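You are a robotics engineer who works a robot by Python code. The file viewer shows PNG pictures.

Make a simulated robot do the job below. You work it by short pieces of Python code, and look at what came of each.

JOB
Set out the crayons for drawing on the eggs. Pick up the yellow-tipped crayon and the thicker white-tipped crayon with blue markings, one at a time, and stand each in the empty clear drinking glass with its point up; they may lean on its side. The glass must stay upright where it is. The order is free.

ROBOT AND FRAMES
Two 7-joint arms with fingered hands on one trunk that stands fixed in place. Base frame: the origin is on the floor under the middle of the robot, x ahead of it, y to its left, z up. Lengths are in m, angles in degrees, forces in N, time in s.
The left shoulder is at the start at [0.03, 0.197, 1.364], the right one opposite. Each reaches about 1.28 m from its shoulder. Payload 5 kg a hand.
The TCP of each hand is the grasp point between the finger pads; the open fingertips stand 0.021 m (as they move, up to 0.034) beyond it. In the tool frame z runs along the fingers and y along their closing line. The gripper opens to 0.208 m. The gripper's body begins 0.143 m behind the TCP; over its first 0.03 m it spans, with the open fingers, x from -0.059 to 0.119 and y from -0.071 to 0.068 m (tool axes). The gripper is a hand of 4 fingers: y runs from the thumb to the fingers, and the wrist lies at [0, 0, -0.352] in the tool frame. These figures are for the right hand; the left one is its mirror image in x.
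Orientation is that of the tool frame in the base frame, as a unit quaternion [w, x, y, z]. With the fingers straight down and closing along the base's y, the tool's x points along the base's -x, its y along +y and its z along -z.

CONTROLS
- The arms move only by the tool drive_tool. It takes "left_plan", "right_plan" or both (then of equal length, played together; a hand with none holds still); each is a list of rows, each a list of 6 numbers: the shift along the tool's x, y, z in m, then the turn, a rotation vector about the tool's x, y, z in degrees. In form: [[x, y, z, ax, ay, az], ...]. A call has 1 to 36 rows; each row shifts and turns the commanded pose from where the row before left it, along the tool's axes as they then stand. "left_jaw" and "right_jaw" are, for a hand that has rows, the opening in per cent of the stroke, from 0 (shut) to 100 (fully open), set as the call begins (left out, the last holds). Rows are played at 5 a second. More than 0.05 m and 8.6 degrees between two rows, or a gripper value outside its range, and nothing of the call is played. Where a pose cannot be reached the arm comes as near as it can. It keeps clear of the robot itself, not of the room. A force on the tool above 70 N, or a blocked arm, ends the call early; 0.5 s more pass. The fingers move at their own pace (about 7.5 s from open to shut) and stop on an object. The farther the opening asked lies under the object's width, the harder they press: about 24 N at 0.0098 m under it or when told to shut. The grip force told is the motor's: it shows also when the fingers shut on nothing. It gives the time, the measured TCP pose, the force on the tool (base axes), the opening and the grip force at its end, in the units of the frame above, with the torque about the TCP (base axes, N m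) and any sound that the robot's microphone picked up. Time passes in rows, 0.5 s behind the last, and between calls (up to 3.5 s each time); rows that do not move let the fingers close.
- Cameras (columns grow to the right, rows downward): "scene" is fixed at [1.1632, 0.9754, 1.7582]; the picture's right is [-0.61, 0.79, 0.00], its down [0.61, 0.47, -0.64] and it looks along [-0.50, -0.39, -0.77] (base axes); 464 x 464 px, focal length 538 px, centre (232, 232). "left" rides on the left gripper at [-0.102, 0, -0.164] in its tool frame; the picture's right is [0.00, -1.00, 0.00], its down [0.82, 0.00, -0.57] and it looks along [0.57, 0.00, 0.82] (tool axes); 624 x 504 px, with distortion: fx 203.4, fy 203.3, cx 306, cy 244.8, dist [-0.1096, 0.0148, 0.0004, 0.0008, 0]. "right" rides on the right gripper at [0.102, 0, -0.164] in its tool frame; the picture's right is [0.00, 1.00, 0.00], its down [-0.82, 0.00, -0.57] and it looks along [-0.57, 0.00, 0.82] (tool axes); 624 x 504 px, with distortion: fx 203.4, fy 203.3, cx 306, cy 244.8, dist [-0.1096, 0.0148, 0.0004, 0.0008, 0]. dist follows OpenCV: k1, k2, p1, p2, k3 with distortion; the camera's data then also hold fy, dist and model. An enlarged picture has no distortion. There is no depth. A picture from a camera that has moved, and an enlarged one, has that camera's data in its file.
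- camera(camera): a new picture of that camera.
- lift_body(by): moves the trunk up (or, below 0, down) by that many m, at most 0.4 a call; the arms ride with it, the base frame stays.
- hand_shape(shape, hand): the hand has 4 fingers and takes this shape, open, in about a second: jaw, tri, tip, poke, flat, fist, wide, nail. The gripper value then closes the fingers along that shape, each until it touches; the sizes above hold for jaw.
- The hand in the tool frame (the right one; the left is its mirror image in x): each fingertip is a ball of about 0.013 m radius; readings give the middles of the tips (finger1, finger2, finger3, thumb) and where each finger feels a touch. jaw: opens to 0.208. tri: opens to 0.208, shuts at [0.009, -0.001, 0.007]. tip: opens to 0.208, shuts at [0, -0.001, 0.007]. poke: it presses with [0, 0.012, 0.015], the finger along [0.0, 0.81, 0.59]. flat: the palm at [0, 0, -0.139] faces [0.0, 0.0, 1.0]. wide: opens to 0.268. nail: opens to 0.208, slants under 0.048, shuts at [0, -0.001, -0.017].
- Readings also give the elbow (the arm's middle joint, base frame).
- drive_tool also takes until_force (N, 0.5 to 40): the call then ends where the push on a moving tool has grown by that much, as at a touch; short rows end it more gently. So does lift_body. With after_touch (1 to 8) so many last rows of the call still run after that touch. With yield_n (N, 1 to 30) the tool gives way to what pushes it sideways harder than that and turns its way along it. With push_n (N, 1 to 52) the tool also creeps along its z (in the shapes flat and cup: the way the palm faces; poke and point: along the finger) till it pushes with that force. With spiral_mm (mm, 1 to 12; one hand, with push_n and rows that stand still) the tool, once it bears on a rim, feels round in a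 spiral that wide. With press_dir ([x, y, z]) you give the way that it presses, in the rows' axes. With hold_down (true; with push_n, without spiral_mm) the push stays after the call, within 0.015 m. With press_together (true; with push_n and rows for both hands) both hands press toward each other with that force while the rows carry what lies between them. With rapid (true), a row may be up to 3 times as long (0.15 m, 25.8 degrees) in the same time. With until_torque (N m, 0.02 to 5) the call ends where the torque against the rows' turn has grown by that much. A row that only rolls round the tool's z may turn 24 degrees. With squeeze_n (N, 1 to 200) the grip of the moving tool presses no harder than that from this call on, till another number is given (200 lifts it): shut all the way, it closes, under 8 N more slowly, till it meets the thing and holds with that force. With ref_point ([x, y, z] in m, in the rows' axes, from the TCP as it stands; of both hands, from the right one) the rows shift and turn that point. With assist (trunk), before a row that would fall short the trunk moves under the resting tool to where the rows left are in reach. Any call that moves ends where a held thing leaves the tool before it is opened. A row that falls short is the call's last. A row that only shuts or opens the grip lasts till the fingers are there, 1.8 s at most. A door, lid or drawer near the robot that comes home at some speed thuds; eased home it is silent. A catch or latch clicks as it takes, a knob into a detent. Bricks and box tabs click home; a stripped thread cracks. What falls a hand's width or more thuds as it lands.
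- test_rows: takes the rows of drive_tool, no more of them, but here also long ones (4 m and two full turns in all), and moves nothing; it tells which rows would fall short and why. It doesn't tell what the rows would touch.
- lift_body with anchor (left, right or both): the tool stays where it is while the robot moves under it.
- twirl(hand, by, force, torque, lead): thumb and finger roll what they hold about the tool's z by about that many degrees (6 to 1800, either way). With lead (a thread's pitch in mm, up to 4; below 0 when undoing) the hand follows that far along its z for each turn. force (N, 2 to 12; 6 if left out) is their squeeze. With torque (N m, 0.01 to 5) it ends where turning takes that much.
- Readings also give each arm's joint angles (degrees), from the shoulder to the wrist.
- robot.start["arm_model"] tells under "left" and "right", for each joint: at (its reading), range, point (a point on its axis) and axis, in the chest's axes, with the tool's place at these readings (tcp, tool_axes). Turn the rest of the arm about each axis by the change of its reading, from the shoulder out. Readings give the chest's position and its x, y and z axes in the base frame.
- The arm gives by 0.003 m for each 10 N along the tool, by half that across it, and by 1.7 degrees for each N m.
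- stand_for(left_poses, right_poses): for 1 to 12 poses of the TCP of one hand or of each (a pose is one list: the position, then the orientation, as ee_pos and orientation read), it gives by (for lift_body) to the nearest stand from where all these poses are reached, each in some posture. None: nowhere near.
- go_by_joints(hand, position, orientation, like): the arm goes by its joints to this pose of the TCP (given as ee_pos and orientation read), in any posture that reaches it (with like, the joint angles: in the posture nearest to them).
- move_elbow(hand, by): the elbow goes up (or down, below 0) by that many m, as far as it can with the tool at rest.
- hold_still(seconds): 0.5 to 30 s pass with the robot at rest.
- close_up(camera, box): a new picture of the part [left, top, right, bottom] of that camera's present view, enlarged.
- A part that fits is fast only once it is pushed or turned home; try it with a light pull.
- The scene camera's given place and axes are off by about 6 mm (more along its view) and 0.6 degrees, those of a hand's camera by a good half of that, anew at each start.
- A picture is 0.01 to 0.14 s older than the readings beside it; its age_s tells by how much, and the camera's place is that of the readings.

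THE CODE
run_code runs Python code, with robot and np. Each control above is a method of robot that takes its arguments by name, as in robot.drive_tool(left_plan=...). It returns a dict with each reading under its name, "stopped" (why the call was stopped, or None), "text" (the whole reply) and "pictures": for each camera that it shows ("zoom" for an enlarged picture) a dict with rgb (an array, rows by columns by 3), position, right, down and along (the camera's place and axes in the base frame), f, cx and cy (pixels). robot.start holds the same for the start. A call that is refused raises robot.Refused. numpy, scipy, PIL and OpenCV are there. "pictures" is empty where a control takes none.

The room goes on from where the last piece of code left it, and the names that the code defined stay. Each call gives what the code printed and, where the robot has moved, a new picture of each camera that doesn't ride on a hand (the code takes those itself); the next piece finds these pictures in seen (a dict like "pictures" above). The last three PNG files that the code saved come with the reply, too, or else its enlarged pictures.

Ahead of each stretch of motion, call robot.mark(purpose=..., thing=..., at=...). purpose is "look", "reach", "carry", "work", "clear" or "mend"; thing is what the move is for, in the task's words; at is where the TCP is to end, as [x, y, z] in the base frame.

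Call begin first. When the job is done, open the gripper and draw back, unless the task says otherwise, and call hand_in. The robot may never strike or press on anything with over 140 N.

Request:
begin()

```text
The code runs in /workdir/runs/start0.
clock: 0.0
left_ee_pos: [0.4704, 0.5416, 1.1248]
left_orientation: [-0.001, 0.0, 1.0, -0.001]
left_ft_force: [0.0, 0.8, -0.2]
left_moment: [-0.02, 0.02, 0.01]
left_gripper_width: 0.2077
left_gripper_force: 0.1
left_shape: jaw
left_fingertips: [[-0.0364, 0.116, 0.0081], [-0.0001, 0.1171, 0.0084], [0.0371, 0.1173, 0.008], [0.0007, -0.12, 0.0067]]
left_joint angles: [22.9, 12.0, -11.2, 115.2, -21.0, 43.4, 70.5]
left_elbow: [0.1563, 0.4137, 1.7751]
right_ee_pos: [0.6423, 0.1173, 1.1603]
right_orientation: [-0.001, -0.001, 1.0, 0.0]
right_ft_force: [-0.3, 1.1, 0.4]
right_moment: [0.04, 0.02, 0.01]
right_gripper_width: 0.208
right_gripper_force: 0.1
right_shape: jaw
right_fingertips: [[0.037, 0.1162, 0.0086], [-0.0004, 0.1156, 0.0091], [-0.0369, 0.116, 0.0095], [-0.0006, -0.1184, 0.0057]]
right_joint angles: [-30.3, 43.0, -1.1, 92.6, -20.1, 56.1, -47.7]
right_elbow: [0.3395, -0.1372, 1.7262]
trunk travel left (down, up): [-0.217, 0.273]
chest position: [0.0061, 0.0024, 1.3622]
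chest axes: [[1.0, 0.0, -0.0034], [0.0, 1.0, -0.0022], [0.0034, 0.0022, 1.0]]
at 0 s; pictures: scene
```

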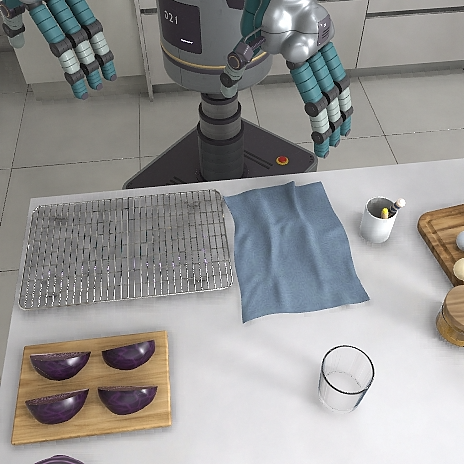

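```python
from PIL import Image
import cv2
def save(p,name,scale=1):
    im=Image.fromarray(np.asarray(p['rgb']).astype(np.uint8))
    if scale!=1: im=im.resize((int(im.width*scale),int(im.height*scale)),Image.LANCZOS)
    im.save(name)
print(robot.start.keys())
print(robot.start['arm_model'])
z1=robot.close_up(camera='scene',box=[345,180,425,260])
print(z1['text'])
pz1=z1['pictures']['zoom']
print({k:v for k,v in pz1.items() if k!='rgb'},pz1['rgb'].shape)
save(pz1,'z1.png')
l0=robot.camera(camera='left')['pictures']['left']
r0=robot.camera(camera='right')['pictures']['right']
print({k:v for k,v in l0.items() if k!='rgb'})
print({k:v for k,v in r0.items() if k!='rgb'})
save(l0,'l0.png',1.5);save(r0,'r0.png',1.5)
```

```text
dict_keys(['stopped', 'text', 'clock', 'left_ee_pos', 'left_orientation', 'left_ft_force', 'left_moment', 'left_gripper_width', 'left_gripper_force', 'left_shape', 'left_fingertips', 'left_joint angles', 'left_elbow', 'right_ee_pos', 'right_orientation', 'right_ft_force', 'right_moment', 'right_gripper_width', 'right_gripper_force', 'right_shape', 'right_fingertips', 'right_joint angles', 'right_elbow', 'trunk travel left (down, up)', 'chest position', 'chest axes', 'pictures', 'arm_model'])
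{'left': {'at': [22.87, 12.03, -11.19, 115.2, -20.98, 43.43, 70.5], 'range': [[-129.0, 129.0], [-84.0, 118.0], [-147.0, 147.0], [2.0, 147.0], [-164.0, 164.0], [-115.0, 115.0], [-172.0, 172.0]], 'point': [[0.026, 0.1332, -0.1651], [0.0254, 0.1938, 0.0022], [0.0525, 0.2526, 0.1303], [0.1507, 0.4091, 0.413], [0.2652, 0.466, 0.3389], [0.461, 0.5357, 0.1221], [0.4614, 0.5359, 0.0521]], 'axis': [[-0.0032, 0.3408, 0.9401], [-0.3875, 0.8663, -0.3153], [-0.1891, -0.4095, -0.8925], [-0.5553, 0.7942, -0.2467], [-0.6523, -0.2318, 0.7217], [-0.3337, 0.9427, 0.0012], [-0.0058, -0.0033, 1.0]], 'slides': [False, False, False, False, False, False, False], 'tcp': [0.4631, 0.5368, -0.23], 'tool_axes': [[-1.0, 0.0001, -0.0058], [0.0, 1.0, 0.0034], [0.0058, 0.0033, -1.0]]}, 'right': {'at': [-30.25, 42.98, -1.12, 92.56, -20.11, 56.12, -47.68], 'range': [[-129.0, 129.0], [-84.0, 118.0], [-147.0, 147.0], [2.0, 147.0], [-164.0, 164.0], [-115.0, 115.0], [-172.0, 172.0]], 'point': [[0.026, -0.1385, -0.1657], [0.0254, -0.1999, 0.0014], [0.1095, -0.1899, 0.1172], [0.3336, -0.1421, 0.3653], [0.4472, -0.0586, 0.3211], [0.6324, 0.11, 0.1554], [0.6327, 0.1103, 0.0854]], 'axis': [[0.0032, 0.345, -0.9386], [-0.5048, 0.8108, 0.2963], [0.5862, 0.07, 0.8072], [-0.4923, 0.822, 0.2862], [0.6167, 0.5615, -0.5518], [-0.6735, 0.7392, -0.0006], [0.0055, 0.0042, -1.0]], 'slides': [False, False, False, False, False, False, False], 'tcp': [0.6343, 0.1115, -0.1968], 'tool_axes': [[-1.0, -0.0004, -0.0055], [-0.0004, 1.0, 0.0042], [0.0055, 0.0042, -1.0]]}}
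5.80 times; it has an f, cx and cy of its own
{'position': array([1.1632, 0.9754, 1.7582]), 'right': array([-0.6107,  0.7919,  0.    ]), 'down': array([ 0.6107,  0.4709, -0.6366]), 'along': array([-0.5041, -0.3887, -0.7712]), 'f': 3118.4, 'cx': -655.4, 'cy': 301.6, 'age_s': 0.12} (464, 464, 3)
{'position': array([0.5723, 0.5424, 1.2891]), 'right': array([ 0.0044, -1.    ,  0.0023]), 'down': array([-0.8198, -0.0024,  0.5727]), 'along': array([-0.5727, -0.0043, -0.8198]), 'f': 203.4, 'cx': 306.0, 'cy': 244.8, 'fy': 203.3, 'dist': array([-0.1096,  0.0148,  0.0004,  0.0008,  0.    ]), 'model': 'radial', 'age_s': 0.103}
{'position': array([0.5401, 0.1174, 1.3219]), 'right': array([4.4e-03, 1.0e+00, 2.0e-04]), 'down': array([ 0.8205, -0.0037,  0.5716]), 'along': array([ 0.5716, -0.0023, -0.8205]), 'f': 203.4, 'cx': 306.0, 'cy': 244.8, 'fy': 203.3, 'dist': array([-0.1096,  0.0148,  0.0004,  0.0008,  0.    ]), 'model': 'radial', 'age_s': 0.128}
at 0 s; pictures: z1.png, l0.png, r0.png
```

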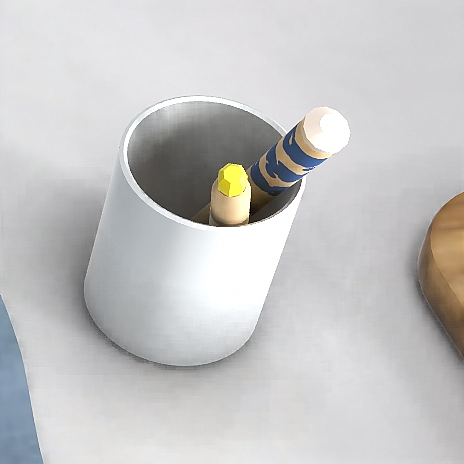

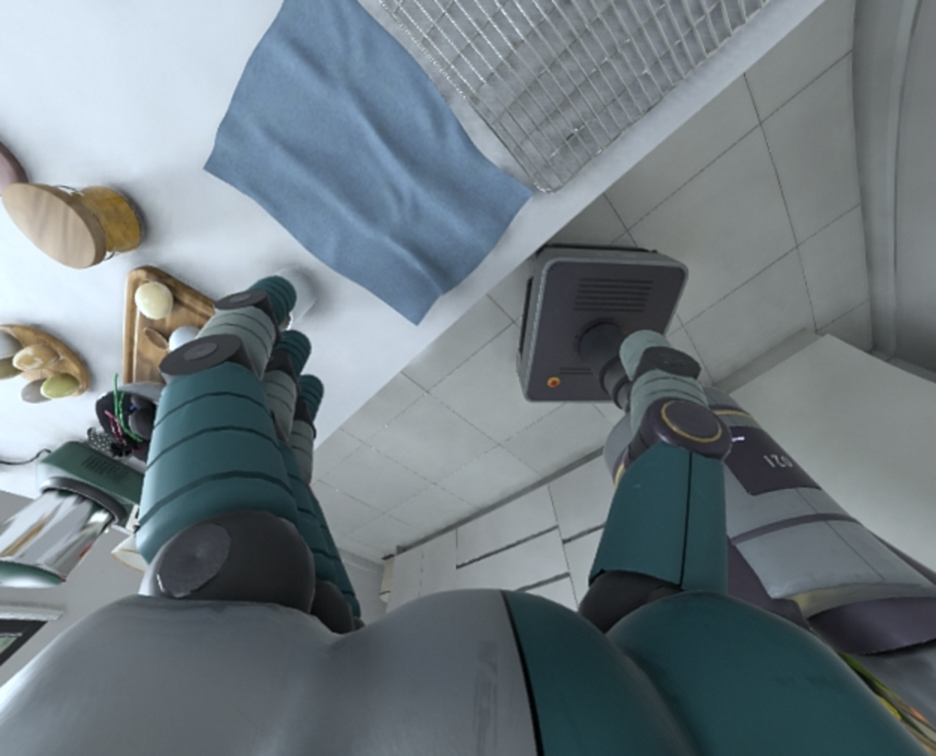

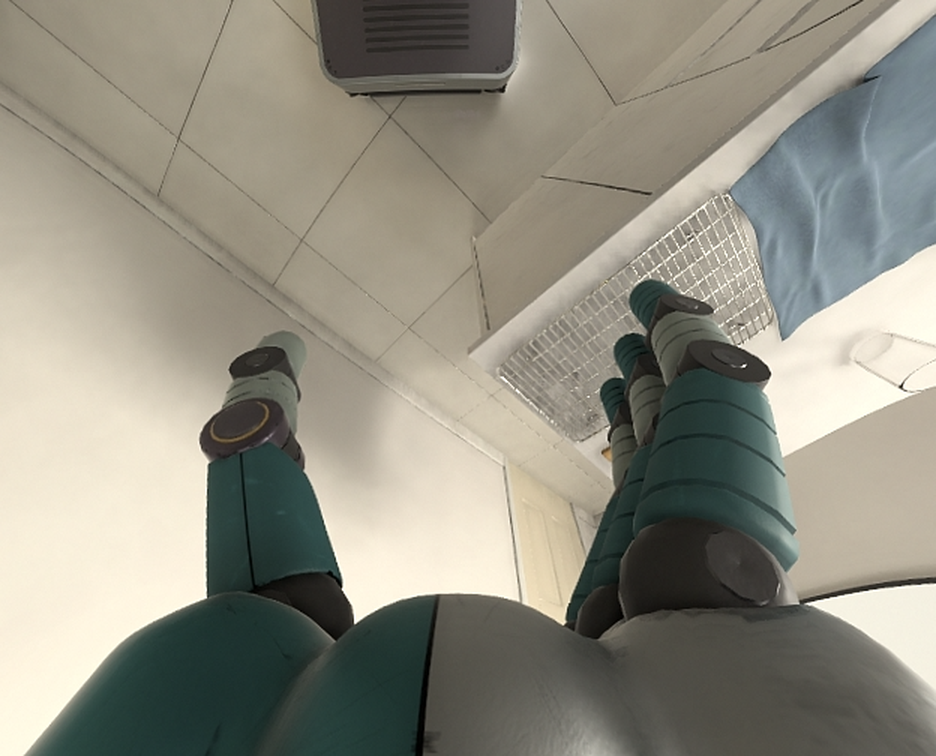

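```python
from scipy.spatial.transform import Rotation as R
def ray(p,u,v):
    f=p['f'];fy=p.get('fy',f)
    if 'dist' in p and p['dist'] is not None:
        K=np.array([[f,0,p['cx']],[0,fy,p['cy']],[0,0,1.]])
        x,y=cv2.undistortPointsIter(np.array([[[u,v]]],float),K,np.array(p['dist'],float),None,None,(3,100,1e-9))[0,0]
    else: x=(u-p['cx'])/f;y=(v-p['cy'])/fy
    d=np.array(p['along'])+x*np.array(p['right'])+y*np.array(p['down'])
    return np.array(p['position']),d/np.linalg.norm(d)
def proj(p,P):
    P=np.atleast_2d(P)-np.array(p['position'])
    c=np.stack([P@p['right'],P@p['down'],P@p['along']],1)
    f=p['f'];fy=p.get('fy',f)
    K=np.array([[f,0,p['cx']],[0,fy,p['cy']],[0,0,1.]])
    d=np.array(p['dist'],float) if p.get('dist') is not None else np.zeros(5)
    return cv2.projectPoints(c,np.zeros(3),np.zeros(3),K,d)[0][:,0]
def tri(*rs):
    A=np.zeros((3,3));b=np.zeros(3)
    for o,d in rs:
        M=np.eye(3)-np.outer(d,d);A+=M;b+=M@o
    P=np.linalg.solve(A,b)
    return P,[round(float(np.linalg.norm(np.cross(P-o,d))),4) for o,d in rs]
def onz(r,z):
    o,d=r;return o+d*(z-o[2])/d[2]
np.set_printoptions(precision=4,suppress=True)
s0=robot.start['pictures']['scene']
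print(tri(ray(s0,369,299),ray(l0,204/1.5,168/1.5)))
print(tri(ray(s0,321,182),ray(l0,417/1.5,324/1.5)))
print(tri(ray(s0,243,322),ray(r0,782/1.5,340/1.5)))
pg=robot.close_up(camera='scene',box=[305,338,385,418])['pictures']['zoom'];save(pg,'g.png',2)
pl=robot.close_up(camera='left',box=[150,150,250,250])['pictures']['zoom'];save(pl,'zl.png')
pr=robot.close_up(camera='right',box=[544,200,624,280])['pictures']['zoom'];save(pr,'zr.png')
print(pl['rgb'].shape,pr['rgb'].shape)
```

```text
(array([0.5814, 0.8438, 0.9027]), [0.0052, 0.0052])
(array([0.3641, 0.6058, 0.8906]), [0.0067, 0.0067])
(array([0.7674, 0.6893, 0.9097]), [0.0051, 0.0051])
(503, 624, 3) (503, 624, 3)
at 0 s; pictures: g.png, zl.png, zr.png
```

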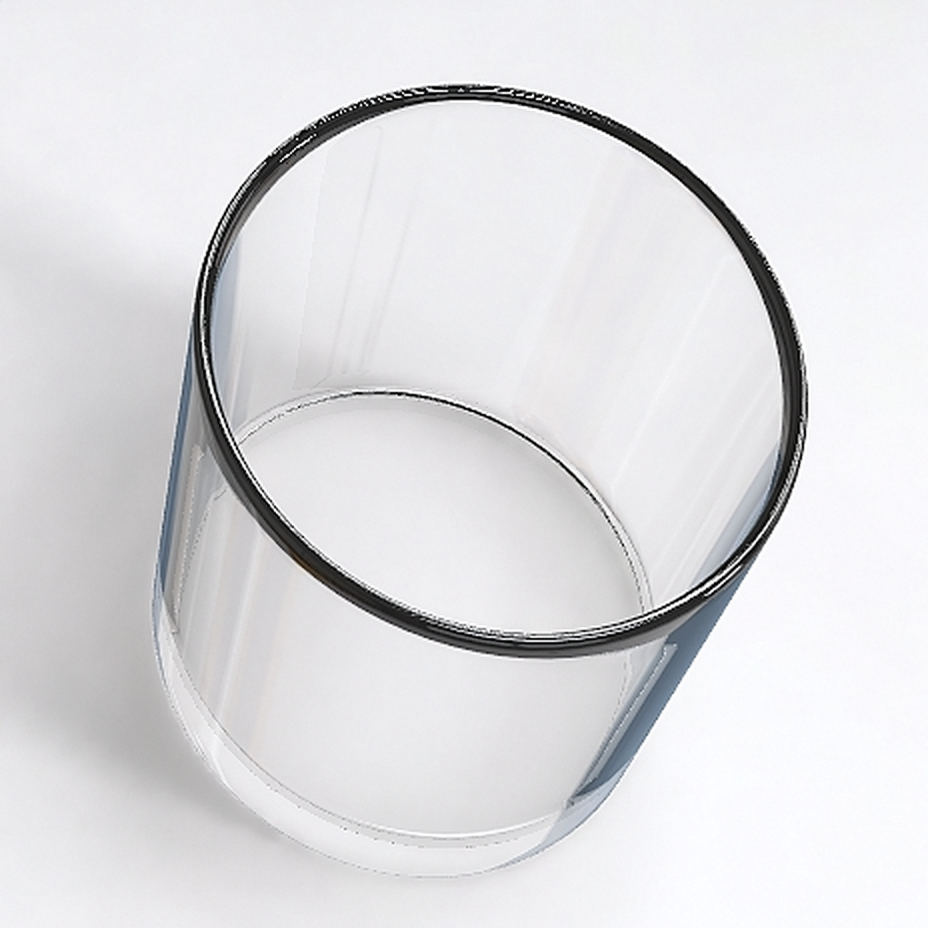

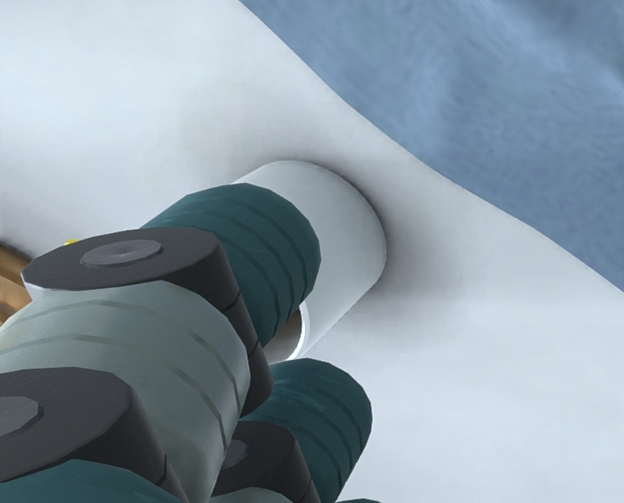

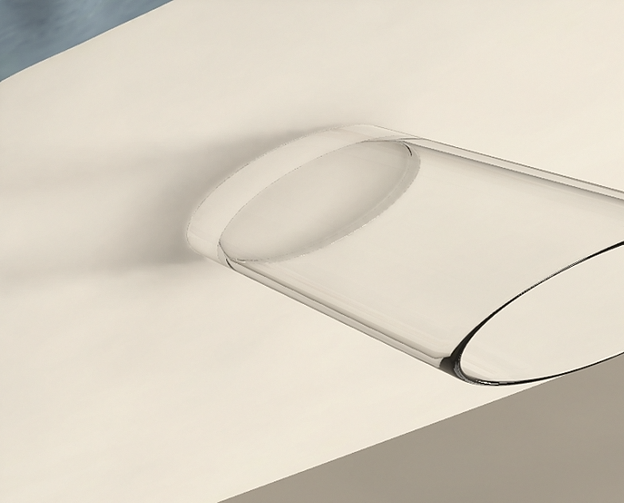

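```python
from scipy.optimize import least_squares
def fitcirc(p,pts,z,s=1):
    P=np.array([onz(ray(p,u/s,v/s),z)[:2] for u,v in pts])
    r=least_squares(lambda c:np.linalg.norm(P-c[:2],axis=1)-c[2],[*P.mean(0),0.03])
    return r.x,np.abs(r.fun).max()
gb=[(153,600),(165,680),(205,770),(280,835),(360,870),(430,878),(500,868),(560,845)]
gr=[(195,330),(215,235),(300,130),(460,85),(600,117),(700,185),(790,320),(807,400),(770,530),(560,645),(300,555)]
for z in (0.89,0.9,0.91): print('gb',z,fitcirc(pg,gb,z,2))
for z in (0.98,0.99,1.0,1.01,1.02): print('gr',z,fitcirc(pg,gr,z,2))
cb=[(84,295),(92,322),(115,346),(150,362),(185,365),(220,359),(245,343)]
cr=[(119,155),(128,124),(155,103),(195,95),(240,103),(280,130),(305,185),(285,212),(230,231),(180,222),(140,196)]
for z in (0.89,0.9,0.91): print('cb',z,fitcirc(pz1,cb,z))
for z in (0.96,0.97,0.98,0.99): print('cr',z,fitcirc(pz1,cr,z))
print(tri(ray(pz1,232,168),ray(pl,72,241)))
for z in (0.89,0.9,0.91): print('cb left',z,fitcirc(pl,[(275,161),(300,160),(330,171),(360,194),(380,224),(386,255),(380,278)],z))
for z in (0.89,0.9,0.91): print('gb right',z,fitcirc(pr,[(190,247),(187,230),(200,203),(230,175),(270,149),(320,130),(360,124)],z))
for z in (0.98,0.99,1.0,1.01): print('gr right',z,fitcirc(pr,[(623,241),(560,270),(500,310),(465,343),(455,368),(480,384),(520,382)],z))
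```

```text
gb 0.89 (array([0.7631, 0.8946, 0.0355]), np.float64(0.0005039379286335133))
gb 0.9 (array([0.7677, 0.8956, 0.0351]), np.float64(0.000498133529429623))
gb 0.91 (array([0.7723, 0.8965, 0.0347]), np.float64(0.0004923291303081043))
gr 0.98 (array([0.7627, 0.8937, 0.0403]), np.float64(0.0004117979149499476))
gr 0.99 (array([0.7678, 0.8947, 0.0398]), np.float64(0.00040650624283836145))
gr 1.0 (array([0.773 , 0.8958, 0.0393]), np.float64(0.00040121457085259826))
gr 1.01 (array([0.7781, 0.8968, 0.0387]), np.float64(0.00039592289872947273))
gr 1.02 (array([0.7833, 0.8979, 0.0382]), np.float64(0.00039063122683671153))
cb 0.89 (array([0.4132, 0.773 , 0.0308]), np.float64(0.0006886304412536993))
cb 0.9 (array([0.4219, 0.7753, 0.0304]), np.float64(0.0006806987385869767))
cb 0.91 (array([0.4305, 0.7776, 0.0301]), np.float64(0.0006727670356925647))
cr 0.96 (array([0.4097, 0.7715, 0.0314]), np.float64(0.0008614757702106422))
cr 0.97 (array([0.4191, 0.774 , 0.031 ]), np.float64(0.0008506830396997414))
cr 0.98 (array([0.4285, 0.7766, 0.0306]), np.float64(0.0008398903091687525))
cr 0.99 (array([0.438 , 0.7791, 0.0302]), np.float64(0.0008290975786328508))
(array([0.4586, 0.7881, 1.005 ]), [0.0064, 0.0064])
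cb left 0.89 (array([0.4247, 0.7727, 0.0323]), np.float64(0.00031544131308949147))
cb left 0.9 (array([0.4284, 0.7669, 0.0315]), np.float64(0.00030753749665544255))
cb left 0.91 (array([0.4321, 0.7612, 0.0307]), np.float64(0.00029963368032901935))
gb right 0.89 (array([0.7904, 0.928 , 0.0361]), np.float64(0.0005795886673687703))
gb right 0.9 (array([0.7846, 0.9092, 0.0353]), np.float64(0.0005661691564428362))
gb right 0.91 (array([0.7788, 0.8905, 0.0344]), np.float64(0.0005527496459340683))
gr right 0.98 (array([0.7935, 0.9421, 0.0423]), np.float64(0.0010244609318586437))
gr right 0.99 (array([0.7861, 0.918 , 0.0411]), np.float64(0.0009944971740269981))
gr right 1.0 (array([0.7787, 0.8939, 0.0399]), np.float64(0.0009645334156897015))
gr right 1.01 (array([0.7713, 0.8697, 0.0386]), np.float64(0.0009345696580228824))
at 0 s; pictures: none, as the robot has not moved
```

```python
def q2R(q): return R.from_quat([q[1],q[2],q[3],q[0]])
def R2q(r):
    q=r.as_quat();return [float(q[3]),float(q[0]),float(q[1]),float(q[2])]
R0=q2R([0,0,1,0])
def ori(yaw,tilt,taz=None):
    # yaw about vertical; fingers tilted by tilt toward azimuth taz
    if taz is None: taz=yaw
    a=np.radians(taz)
    ax=np.array([np.sin(a),-np.cos(a),0])
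    return R.from_rotvec(ax*np.radians(tilt))*R.from_euler('z',yaw,degrees=True)*R0
for yaw in (0,20,45,70,90):
  for tilt in (0,20,30,45):
    o=ori(yaw,tilt)
    r=robot.stand_for(left_poses=[[0.775,0.897,1.01]+R2q(o),[0.775,0.897,1.13]+R2q(o)])
    print(yaw,tilt,o.apply([0,0,1]),r['text'])
robot.mark(purpose='reach',thing='yellow-tipped crayon',at=[0.455,0.785,1.0])
r=robot.hand_shape(shape='tip',hand='left');print(r['text'])
l1=robot.camera(camera='left')['pictures']['left'];save(l1,'l1.png',1.5)
pl1=robot.close_up(camera='left',box=[130,160,234,244])['pictures']['zoom'];save(pl1,'zl.png',1.5)
```

```text
0 0 [ 0.  0. -1.] by: None
0 20 [ 0.342   0.     -0.9397] by: None
0 30 [ 0.5    0.    -0.866] by: None
0 45 [ 0.7071  0.     -0.7071] by: 0.0
20 0 [ 0.  0. -1.] by: None
20 20 [ 0.3214  0.117  -0.9397] by: None
20 30 [ 0.4698  0.171  -0.866 ] by: 0.0
20 45 [ 0.6645  0.2418 -0.7071] by: 0.0
45 0 [ 0.  0. -1.] by: None
45 20 [ 0.2418  0.2418 -0.9397] by: None
45 30 [ 0.3536  0.3536 -0.866 ] by: 0.0
45 45 [ 0.5     0.5    -0.7071] by: 0.0
70 0 [ 0.  0. -1.] by: None
70 20 [ 0.117   0.3214 -0.9397] by: None
70 30 [ 0.171   0.4698 -0.866 ] by: 0.0
70 45 [ 0.2418  0.6645 -0.7071] by: 0.0
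90 0 [ 0.  0. -1.] by: None
90 20 [ 0.      0.342  -0.9397] by: None
90 30 [ 0.     0.5   -0.866] by: None
90 45 [ 0.      0.7071 -0.7071] by: 0.0
clock: 0.9
left_ee_pos: [0.47, 0.5415, 1.1248]
left_orientation: [-0.001, 0.0, 1.0, -0.001]
left_ft_force: [-0.1, 0.6, 0.2]
left_moment: [0.03, 0.01, 0.01]
left_gripper_width: 0.2078
left_gripper_force: 0.1
left_shape: tip
left_fingertips: [[-0.0369, 0.1622, -0.018], [-0.0001, 0.1171, 0.0084], [0.0368, 0.1619, -0.0183], [0.0007, -0.12, 0.0067]]
left_joint angles: [22.9, 12.0, -11.2, 115.2, -21.0, 43.5, 70.5]
left_elbow: [0.1563, 0.4137, 1.7751]
right_ee_pos: [0.642, 0.1173, 1.1605]
right_orientation: [-0.001, -0.001, 1.0, -0.001]
right_ft_force: [0.6, 0.4, 0.7]
right_moment: [-0.04, 0.02, 0.0]
right_gripper_width: 0.208
right_gripper_force: 0.1
right_shape: jaw
right_fingertips: [[0.037, 0.1162, 0.0086], [-0.0004, 0.1156, 0.0091], [-0.0369, 0.116, 0.0095], [-0.0006, -0.1184, 0.0057]]
right_joint angles: [-30.3, 43.0, -1.1, 92.5, -20.1, 56.2, -47.7]
right_elbow: [0.3395, -0.1372, 1.7262]
trunk travel left (down, up): [-0.217, 0.273]
chest position: [0.0061, 0.0024, 1.3622]
chest axes: [[1.0, 0.0, -0.0034], [0.0, 1.0, -0.0022], [0.0034, 0.0022, 1.0]]
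at 1 s; pictures: scene, l1.png, zl.png
```

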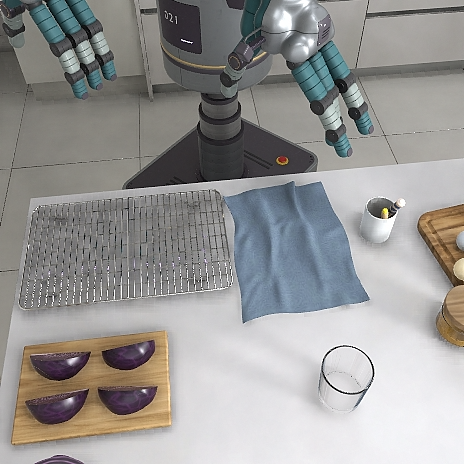

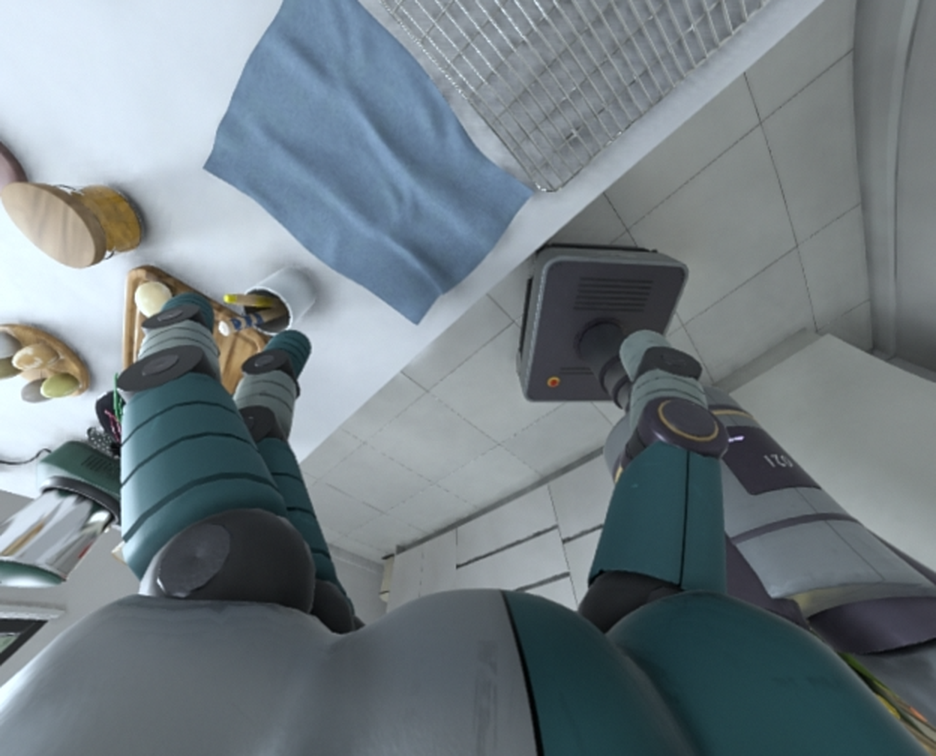

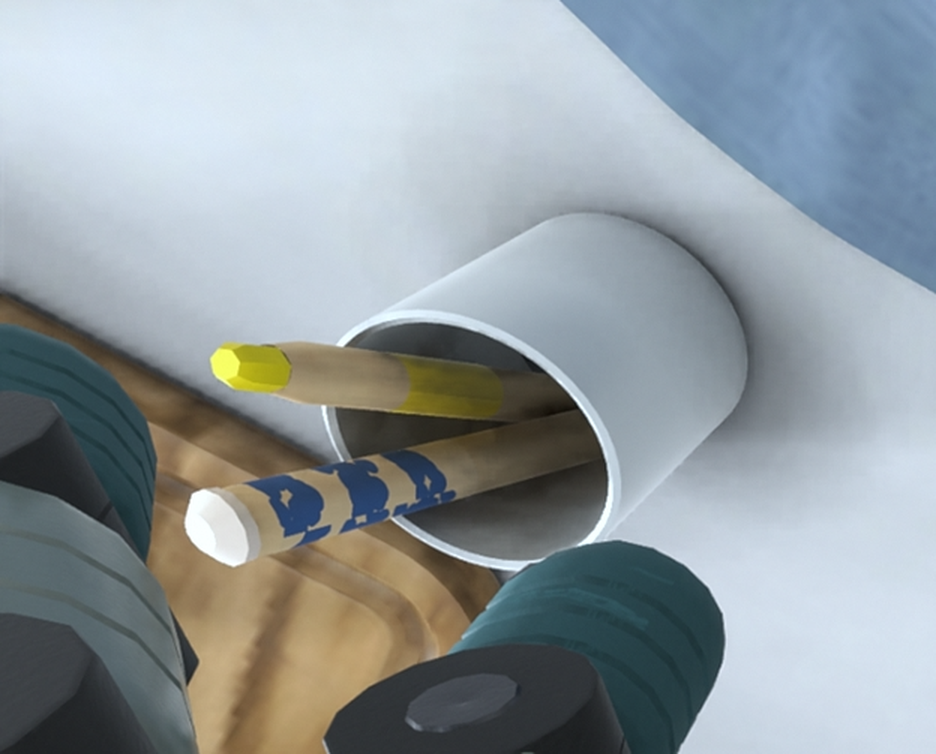

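```python
s=1.5
Yt=tri(ray(pz1,232,172),ray(pl1,224/s,361/s));print('ytip',Yt)
Wt=tri(ray(pz1,331,122),ray(pl1,200/s,522/s));print('wtip',Wt)
def plane(p,a,b,s=1):
    o,d1=ray(p,a[0]/s,a[1]/s);_,d2=ray(p,b[0]/s,b[1]/s);n=np.cross(d1,d2);return o,n/np.linalg.norm(n)
def axis(pls):
    N=np.array([n for o,n in pls]);a=np.linalg.svd(N)[2][-1];return a*np.sign(a[2])
def azl(a): return round(float(np.degrees(np.arctan2(a[1],a[0]))),1),round(float(np.degrees(np.arccos(a[2]))),1)
aY=axis([plane(pz1,(232,172),(229,224)),plane(pl1,(290,372),(500,395),s)]);print(aY,azl(aY))
aW=axis([plane(pz1,(322,133),(268,178)),plane(pl1,(240,523),(590,436),s)]);print(aW,azl(aW))
dY=np.dot(Yt[0]-0.03*aY-pl1['position'],pl1['along']);print('Y dia',60/s/pl1['f']*dY)
dW=np.dot(Wt[0]-0.02*aW-pl1['position'],pl1['along']);print('W dia',74/s/pl1['f']*dW)
for z in (0.97,0.975,0.98,0.985): print(z,fitcirc(pl1,[(322,410),(336,345),(375,316),(420,309),(480,321),(540,356),(595,415),(621,485),(608,535),(520,570),(450,555),(395,520),(335,455)],z,s))
```

```text
ytip (array([0.4571, 0.7893, 1.0044]), [0.0045, 0.0045])
wtip (array([0.424 , 0.8061, 1.0098]), [0.0052, 0.0052])
[0.4445 0.033  0.8952] (4.2, 26.5)
[0.184  0.3327 0.9249] (61.1, 22.3)
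Y dia 0.012888791840225105
W dia 0.015996233441979153
0.97 (array([0.428 , 0.7683, 0.0314]), np.float64(0.0005919410227546267))
0.975 (array([0.4302, 0.7647, 0.0309]), np.float64(0.0005826629500291572))
0.98 (array([0.4325, 0.7612, 0.0304]), np.float64(0.0005733848773452378))
0.985 (array([0.4347, 0.7577, 0.0299]), np.float64(0.0005641068046149146))
at 1 s; pictures: none, as the robot has not moved
```

```python
pj=robot.close_up(camera='left',box=[0,90,200,290])['pictures']['zoom'];save(pj,'a.png',1.5)
pj2=robot.close_up(camera='scene',box=[304,195,464,355])['pictures']['zoom'];save(pj2,'b.png',2)
```

```text
at 1 s; pictures: a.png, b.png
```

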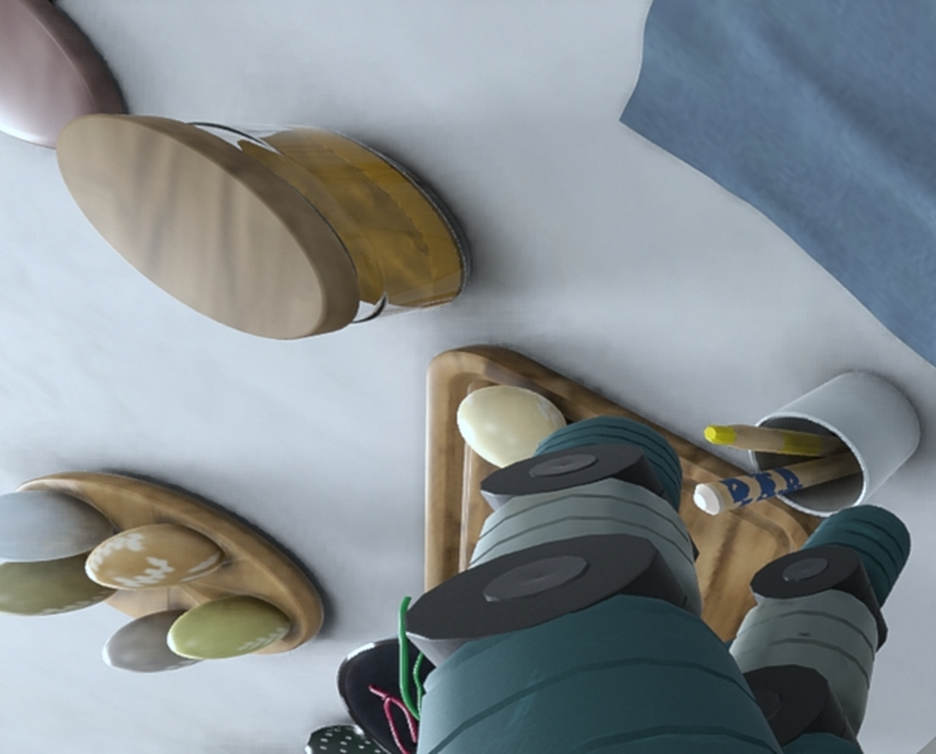

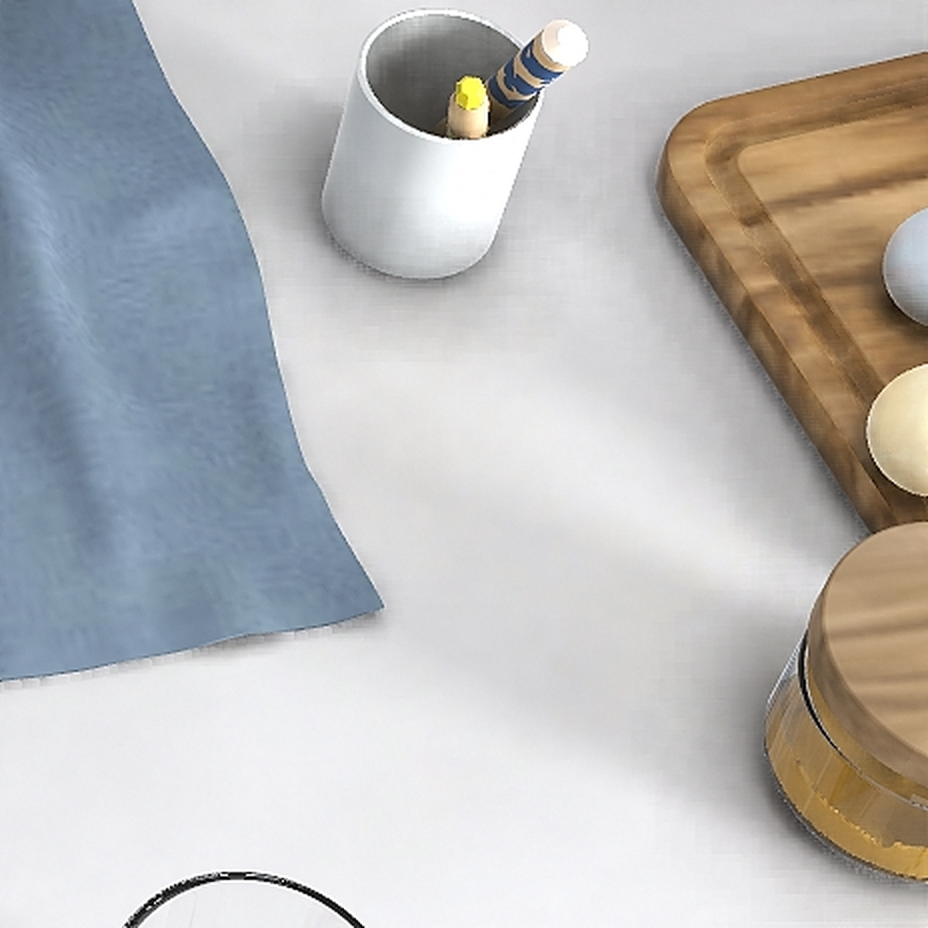

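```python
lid=[(57,150),(70,122),(100,114),(160,128),(230,170),(290,230),(325,295),(315,330),(280,339),(220,322),(150,275),(85,210)]
for z in (0.97,0.98,0.99,1.0,1.01): print(z,fitcirc(pj,lid,z,1.5), fitcirc(pj2,[(927,521),(880,529),(840,560),(820,610),(826,670),(860,722),(927,762)],z,2))
print(fitcirc(pj,[(340,133),(390,162),(440,210),(465,255),(463,290),(440,305)],0.905,1.5))
print(fitcirc(pj2,[(765,730),(772,775),(800,825),(850,865),(920,883)],0.905,2))
print('egg',tri(ray(pj,511/1.5,427/1.5),ray(pj2,932/2,430/2)))
print('egg2',onz(ray(pj2,945/2,268/2),0.945))
print('pink',onz(ray(pj,120/1.5,100/1.5),0.905),onz(ray(pj,60/1.5,10/1.5),0.905))
```

```text
0.97 (array([0.5398, 1.0012, 0.0436]), np.float64(0.0016589591036183515)) (array([0.5295, 1.0038, 0.0455]), np.float64(0.001365335023464899))
0.98 (array([0.5408, 0.9869, 0.0422]), np.float64(0.0016069541125905834)) (array([0.5376, 1.0034, 0.0449]), np.float64(0.0013480128332318542))
0.99 (array([0.5418, 0.9725, 0.0409]), np.float64(0.0015549491212729638)) (array([0.5456, 1.0031, 0.0443]), np.float64(0.0013306906427280052))
1.0 (array([0.5428, 0.9581, 0.0395]), np.float64(0.0015029441301362134)) (array([0.5536, 1.0027, 0.0438]), np.float64(0.001313368452782522))
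1.01 (array([0.5438, 0.9437, 0.0381]), np.float64(0.0014509391389901927)) (array([0.5617, 1.0024, 0.0432]), np.float64(0.0012960462621744648))
(array([0.5395, 0.9969, 0.0416]), np.float64(0.0005819950341589761))
(array([0.5341, 1.0027, 0.0389]), np.float64(0.0005678671386162293))
egg (array([0.4355, 0.9611, 0.9375]), [0.0027, 0.0027])
egg2 [0.3725 0.9394 0.945 ]
pink [0.5916 1.0794 0.905 ] [0.6242 1.0738 0.905 ]
at 1 s; pictures: none, as the robot has not moved
```

```python
last=r
def pose(rr=None):
    rr=rr or last
    return np.array(rr['left_ee_pos'],float),q2R(rr['left_orientation'])
def rows_from(poses,start=None):
    p,o=start or pose();rows=[]
    for P,O in poses:
        rows.append([*map(float,o.inv().apply(P-p)),*map(float,np.degrees((o.inv()*O).as_rotvec()))]);p,o=P,O
    return rows
def ease(t): return t*t*(3-2*t)
def line(P,O,n,start=None,e=ease):
    p,o=start or pose();rv=(o.inv()*O).as_rotvec()
    return [(p+(np.array(P)-p)*e(i/n),o*R.from_rotvec(rv*e(i/n))) for i in range(1,n+1)]
def brief(rr):
    print({k:rr[k] for k in rr if k.startswith('left') or k in('stopped','clock')})
    for ln in rr['text'].split('\n'):
        if not ln.startswith(('left_','right_','chest','trunk','clock')): print('>>',ln)
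def drive(rows,**k):
    global last
    last=robot.drive_tool(left_plan=rows,**k);brief(last);return last
OY=ori(-6,10)
GY=np.array([0.454,0.786,0.990])
pre=GY-OY.apply([0,0,0.007+0.055])
rows=rows_from(line(pre,OY,22))
print(robot.test_rows(left_plan=rows)['text'])
robot.mark(purpose='reach',thing='yellow-tipped crayon',at=pre.tolist())
drive(rows,left_jaw=17)
l2=robot.camera(camera='left')['pictures']['left'];save(l2,'l.png',1.5)
c=proj(l2,GY)[0];print(c)
pl2=robot.close_up(camera='left',box=[int(c[0]-62),int(c[1]-45),int(c[0]+62),int(c[1]+55)])['pictures']['zoom'];save(pl2,'zl.png',1.5)
ps2=robot.close_up(camera='scene',box=[324,110,464,250])['pictures']['zoom'];save(ps2,'zs.png',2)
```

```text
every row is in reach
left fingertips at the last pose, as now bent (base frame): [[0.493, 0.944, 1.078], [0.457, 0.903, 1.046], [0.421, 0.952, 1.065], [0.432, 0.667, 1.048]]
{'stopped': None, 'clock': 6.5, 'left_ee_pos': [0.4427, 0.7855, 1.0529], 'left_orientation': [0.088, 0.052, 0.995, -0.003], 'left_ft_force': [0.0, -0.2, 0.5], 'left_moment': [0.01, -0.03, 0.03], 'left_gripper_width': 0.0367, 'left_gripper_force': 0.1, 'left_shape': 'tip', 'left_fingertips': [[-0.0366, 0.1653, -0.0208], [-0.0001, 0.0313, 0.0085], [0.0373, 0.1654, -0.0205], [0.0005, -0.0335, 0.0046]], 'left_joint angles': [52.5, 24.3, -6.3, 95.0, 2.0, 39.1, 23.2], 'left_elbow': [0.1689, 0.5159, 1.6926], "left joints allow a turn about the tool's z of": [240.0, -190.0]}
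>> left joints allow a turn about the tool's z of: [240.0, -190.0]
[305.4794 206.0499]
at 6 s; pictures: scene, l.png, zl.png, zs.png
```

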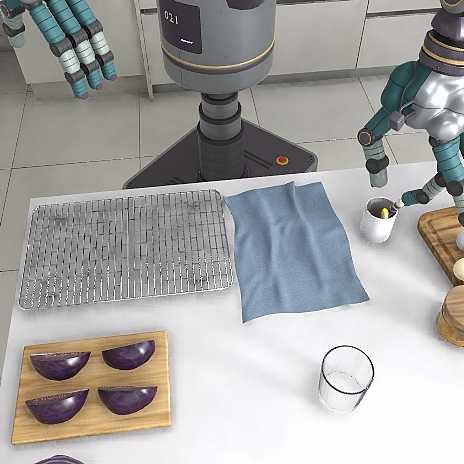

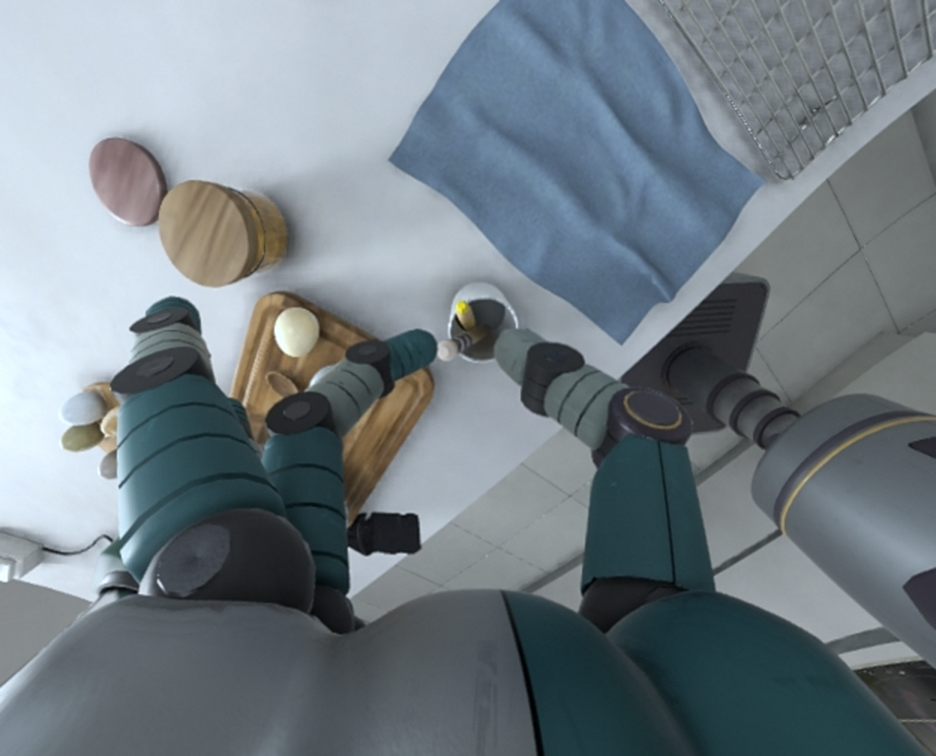

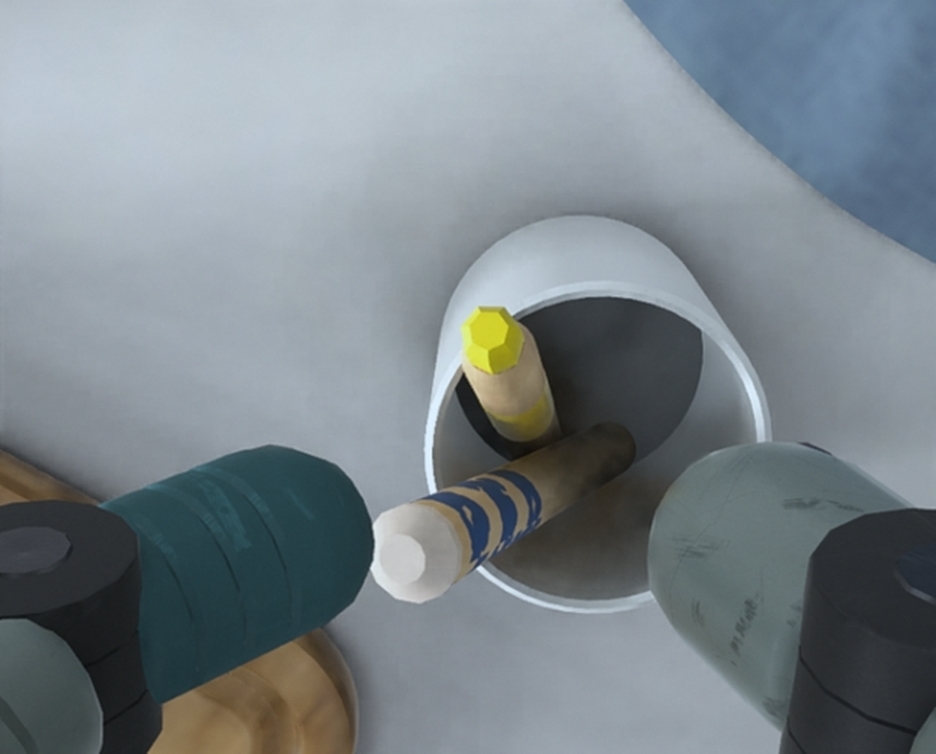

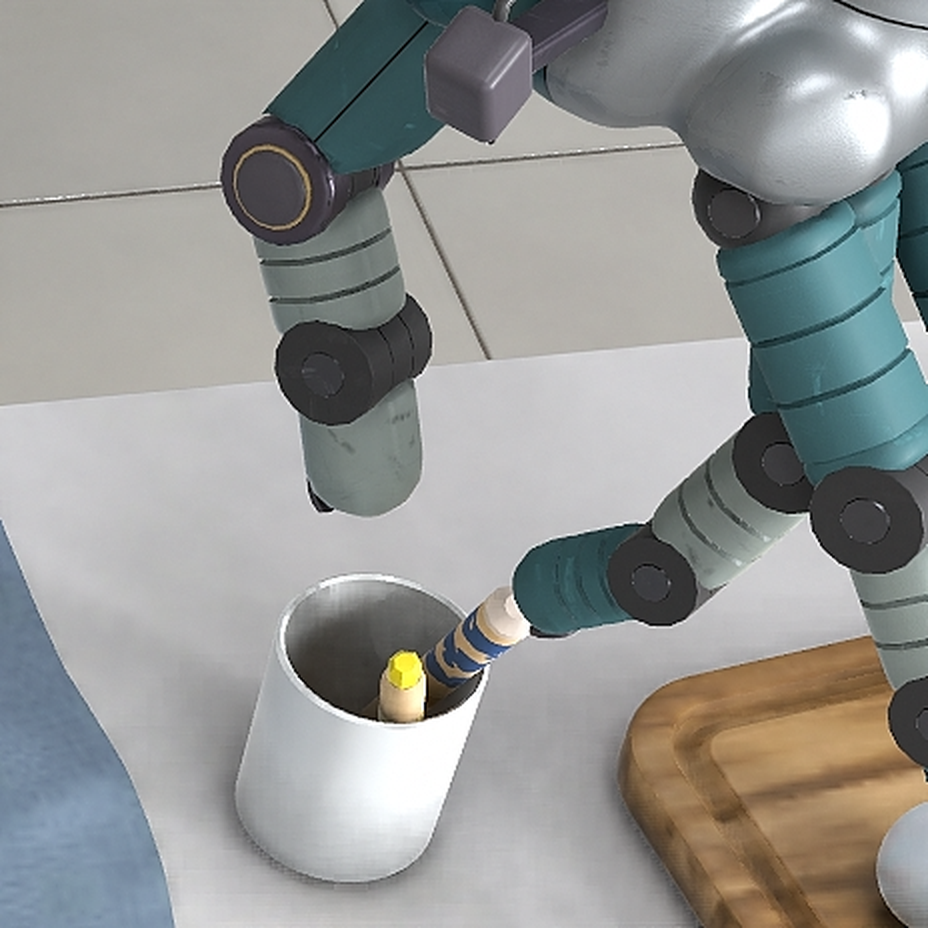

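```python
P2,O2=pose();ft=np.array(last['left_fingertips']);F2=P2+O2.apply(ft[1]);T2=P2+O2.apply(ft[3])
print(proj(pl2,[F2,T2])*1.5,proj(ps2,[F2,T2])*2)
def corr(p,x):
    M=np.stack([p['right'],p['down'],p['along']],1)
    M2=M@R.from_rotvec(x[3:]).as_matrix()
    q=dict(p);q['position']=np.array(p['position'])+M@x[:3];q['right'],q['down'],q['along']=M2.T
    return q
pc1=robot.close_up(camera='left',box=[230,60,334,144])['pictures']['zoom'];save(pc1,'a.png')
pc2=robot.close_up(camera='left',box=[365,180,469,264])['pictures']['zoom'];save(pc2,'b.png')
pc3=robot.close_up(camera='scene',box=[280,150,360,230])['pictures']['zoom'];save(pc3,'c.png')
print(tri(ray(pl2,490/1.5,328/1.5),ray(pl1,224/1.5,361/1.5)))
print(tri(ray(pl2,401/1.5,559/1.5),ray(pl1,200/1.5,522/1.5)))
```

```text
[[248.986  517.3787]
 [735.2096 538.8572]] [[530.2938 597.4487]
 [336.     469.5141]]
(array([0.4619, 0.7826, 1.0076]), [0.0007, 0.0007])
(array([0.4284, 0.8002, 1.0115]), [0.0017, 0.0017])
at 6 s; pictures: a.png, b.png, c.png
```

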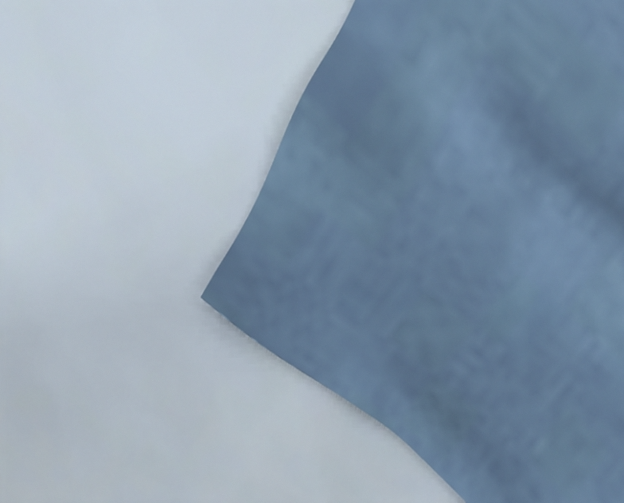

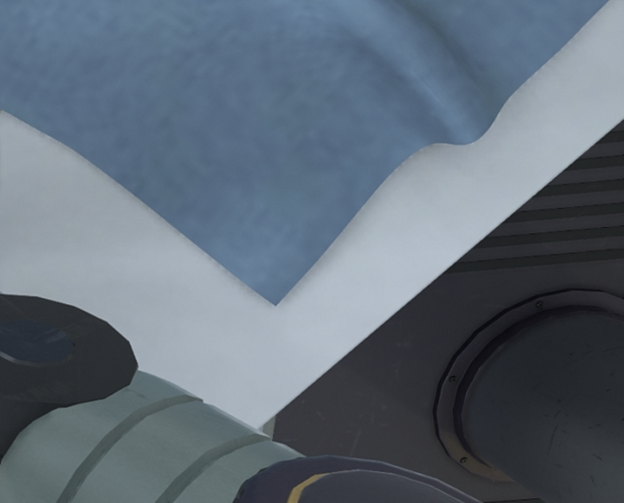

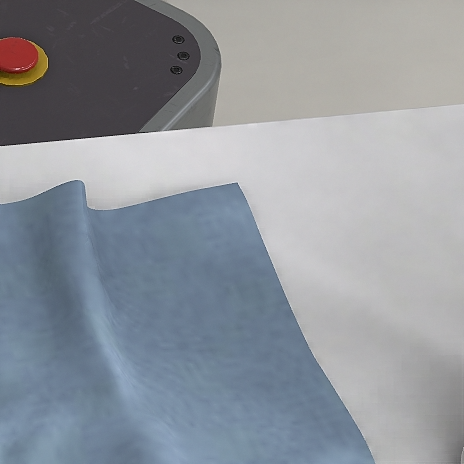

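```python
# observations: (point, camera kind, picture, u, v, sigma in m)
obs=[('Y','s',pz1,232,173,.0006),('Y','l',pl1,224/1.5,361/1.5,.0006),('Y','l',pl2,490/1.5,328/1.5,.0005),
('W','s',pz1,331,122,.001),('W','l',pl1,202/1.5,520/1.5,.0015),('W','l',pl2,401/1.5,559/1.5,.0005),
('c1','s',pj2,384/2,607/2,.0007),('c1','l',pj,620/1.5,121/1.5,.0008),('c1','l',pc1,200,297,.0006),
('c2','s',pc3,238,183,.0007),('c2','l',l1,417/1.5,324/1.5,.0015),('c2','l',pc2,276,306,.0006),
('F','l',pl2,277/1.5,541/1.5,.0008),('T','l',pl2,755/1.5,551/1.5,.0008),('F','s',ps2,566/2,583/2,.001),('T','s',ps2,364/2,458/2,.001)]
known={'F':F2,'T':T2}
rim2=[(424,455),(435,400),(545,291),(600,281),(660,286),(720,318),(760,378),(771,430),(650,601),(600,612),(540,606),(490,581)]
rim1=[(322,410),(336,345),(375,316),(420,309),(480,321),(540,356),(595,415),(621,485),(608,535),(520,570),(450,555),(395,520),(335,455)]
circ=[('rim','l',pl2,np.array(rim2)/1.5),('rim','l',pl1,np.array(rim1)/1.5),('rim','s',pz1,np.array(cr))]
init={'Y':[.46,.785,1.005],'W':[.428,.8,1.01],'c1':[.58,.84,.905],'c2':[.37,.6,.905],'rim':[.43,.765,.977,.031]}
def BA():
    names=list(init);idx={};n=12
    for k in names: idx[k]=slice(n,n+len(init[k]));n+=len(init[k])
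    x0=np.concatenate([np.zeros(12)]+[init[k] for k in names])
    def res(x):
        C={'s':x[:6],'l':x[6:12]};out=[x[:3]/[.004,.004,.007],x[3:6]/np.radians(.5),x[6:9]/.003,x[9:12]/np.radians(.3)]
        for k,c,p,u,v,sg in obs:
            o,d=ray(corr(p,C[c]),u,v);P=known[k] if k in known else x[idx[k]]
            out.append(np.cross(P-o,d)/sg)
        for k,c,p,pts in circ:
            q=corr(p,C[c]);cc=x[idx[k]]
            out.append([(np.linalg.norm(onz(ray(q,u,v),cc[2])[:2]-cc[:2])-cc[3])/.001 for u,v in pts])
        return np.concatenate(out)
    s=least_squares(res,x0,x_scale=.001)
    cov=np.linalg.inv(s.jac.T@s.jac);sd=np.sqrt(np.diag(cov))
    print('cost',s.cost,'scene',s.x[:3],np.degrees(s.x[3:6]),'left',s.x[6:9],np.degrees(s.x[9:12]))
    for k in names: print(k,s.x[idx[k]],sd[idx[k]])
    return s.x[:6],s.x[6:12],{k:s.x[idx[k]] for k in names}
CS,CL,PT=BA()
S=lambda p:corr(p,CS);L=lambda p:corr(p,CL)
aY=axis([plane(S(pz1),(232,172),(229,224)),plane(L(pl1),(290,372),(500,395),1.5),plane(L(pl2),(490,328),(526,415),1.5)]);print(aY,azl(aY))
aW=axis([plane(S(pz1),(322,133),(268,178)),plane(L(pl1),(240,523),(590,436),1.5),plane(L(pl2),(420,550),(608,450),1.5)]);print(aW,azl(aW))
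for z in (0.9,0.905,0.91): print(z,fitcirc(S(pz1),cb,z),fitcirc(S(pg),gb,z,2))
for z in (0.99,0.995,1.0): print(z,fitcirc(S(pg),gr,z,2))
Wb=tri((PT['W'],aW),ray(L(pl2),608/1.5,450/1.5));print('W bottom',Wb,np.linalg.norm(Wb[0]-PT['W']))
for nm,uv in (('wax end',(272,367)),('taper end',(305,372))):
    q=tri((PT['Y'],aY),ray(L(pl1),uv[0]/1.5,uv[1]/1.5));print(nm,q,np.linalg.norm(q[0]-PT['Y']))
```

```text
cost 13.018125336068499 scene [-0.001   0.0027 -0.004 ] [-0.045  -0.4764 -0.0477] left [-0.0019 -0.0025  0.002 ] [ 0.0332 -0.3615 -0.2245]
Y [0.4637 0.7859 1.0071] [0.001  0.0006 0.0016]
W [0.4302 0.8028 1.0129] [0.0012 0.0007 0.0021]
c1 [0.5859 0.8444 0.9039] [0.0011 0.0008 0.0022]
c2 [0.3751 0.6052 0.9006] [0.0019 0.0013 0.0025]
rim [0.4312 0.7694 0.9729 0.031 ] [0.0011 0.0006 0.0016 0.0002]
[0.4464 0.0479 0.8935] (6.1, 26.7)
[0.1756 0.3374 0.9248] (62.5, 22.4)
0.9 (array([0.4316, 0.7696, 0.0304]), np.float64(0.0006567014128693593)) (array([0.776 , 0.8917, 0.0351]), np.float64(0.00048786085389791733))
0.905 (array([0.4359, 0.7708, 0.0302]), np.float64(0.0006528815871989987)) (array([0.7783, 0.8922, 0.0349]), np.float64(0.00048502312074850257))
0.91 (array([0.4402, 0.772 , 0.0301]), np.float64(0.0006490617616804958)) (array([0.7805, 0.8927, 0.0347]), np.float64(0.00048218538743562134))
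0.99 (array([0.7758, 0.8912, 0.0398]), np.float64(0.00041231944607572624))
0.995 (array([0.7784, 0.8918, 0.0395]), np.float64(0.0004096406416810236))
1.0 (array([0.7809, 0.8923, 0.0392]), np.float64(0.0004069618373771511))
W bottom (array([0.4102, 0.7642, 0.9068]), [0.0001, 0.0001]) 0.11466041792842355
wax end (array([0.459 , 0.7854, 0.9974]), [0.0001, 0.0001]) 0.010860484813483959
taper end (array([0.4553, 0.785 , 0.9903]), [0.0001, 0.0001]) 0.01888774524153149
at 6 s; pictures: none, as the robot has not moved
```

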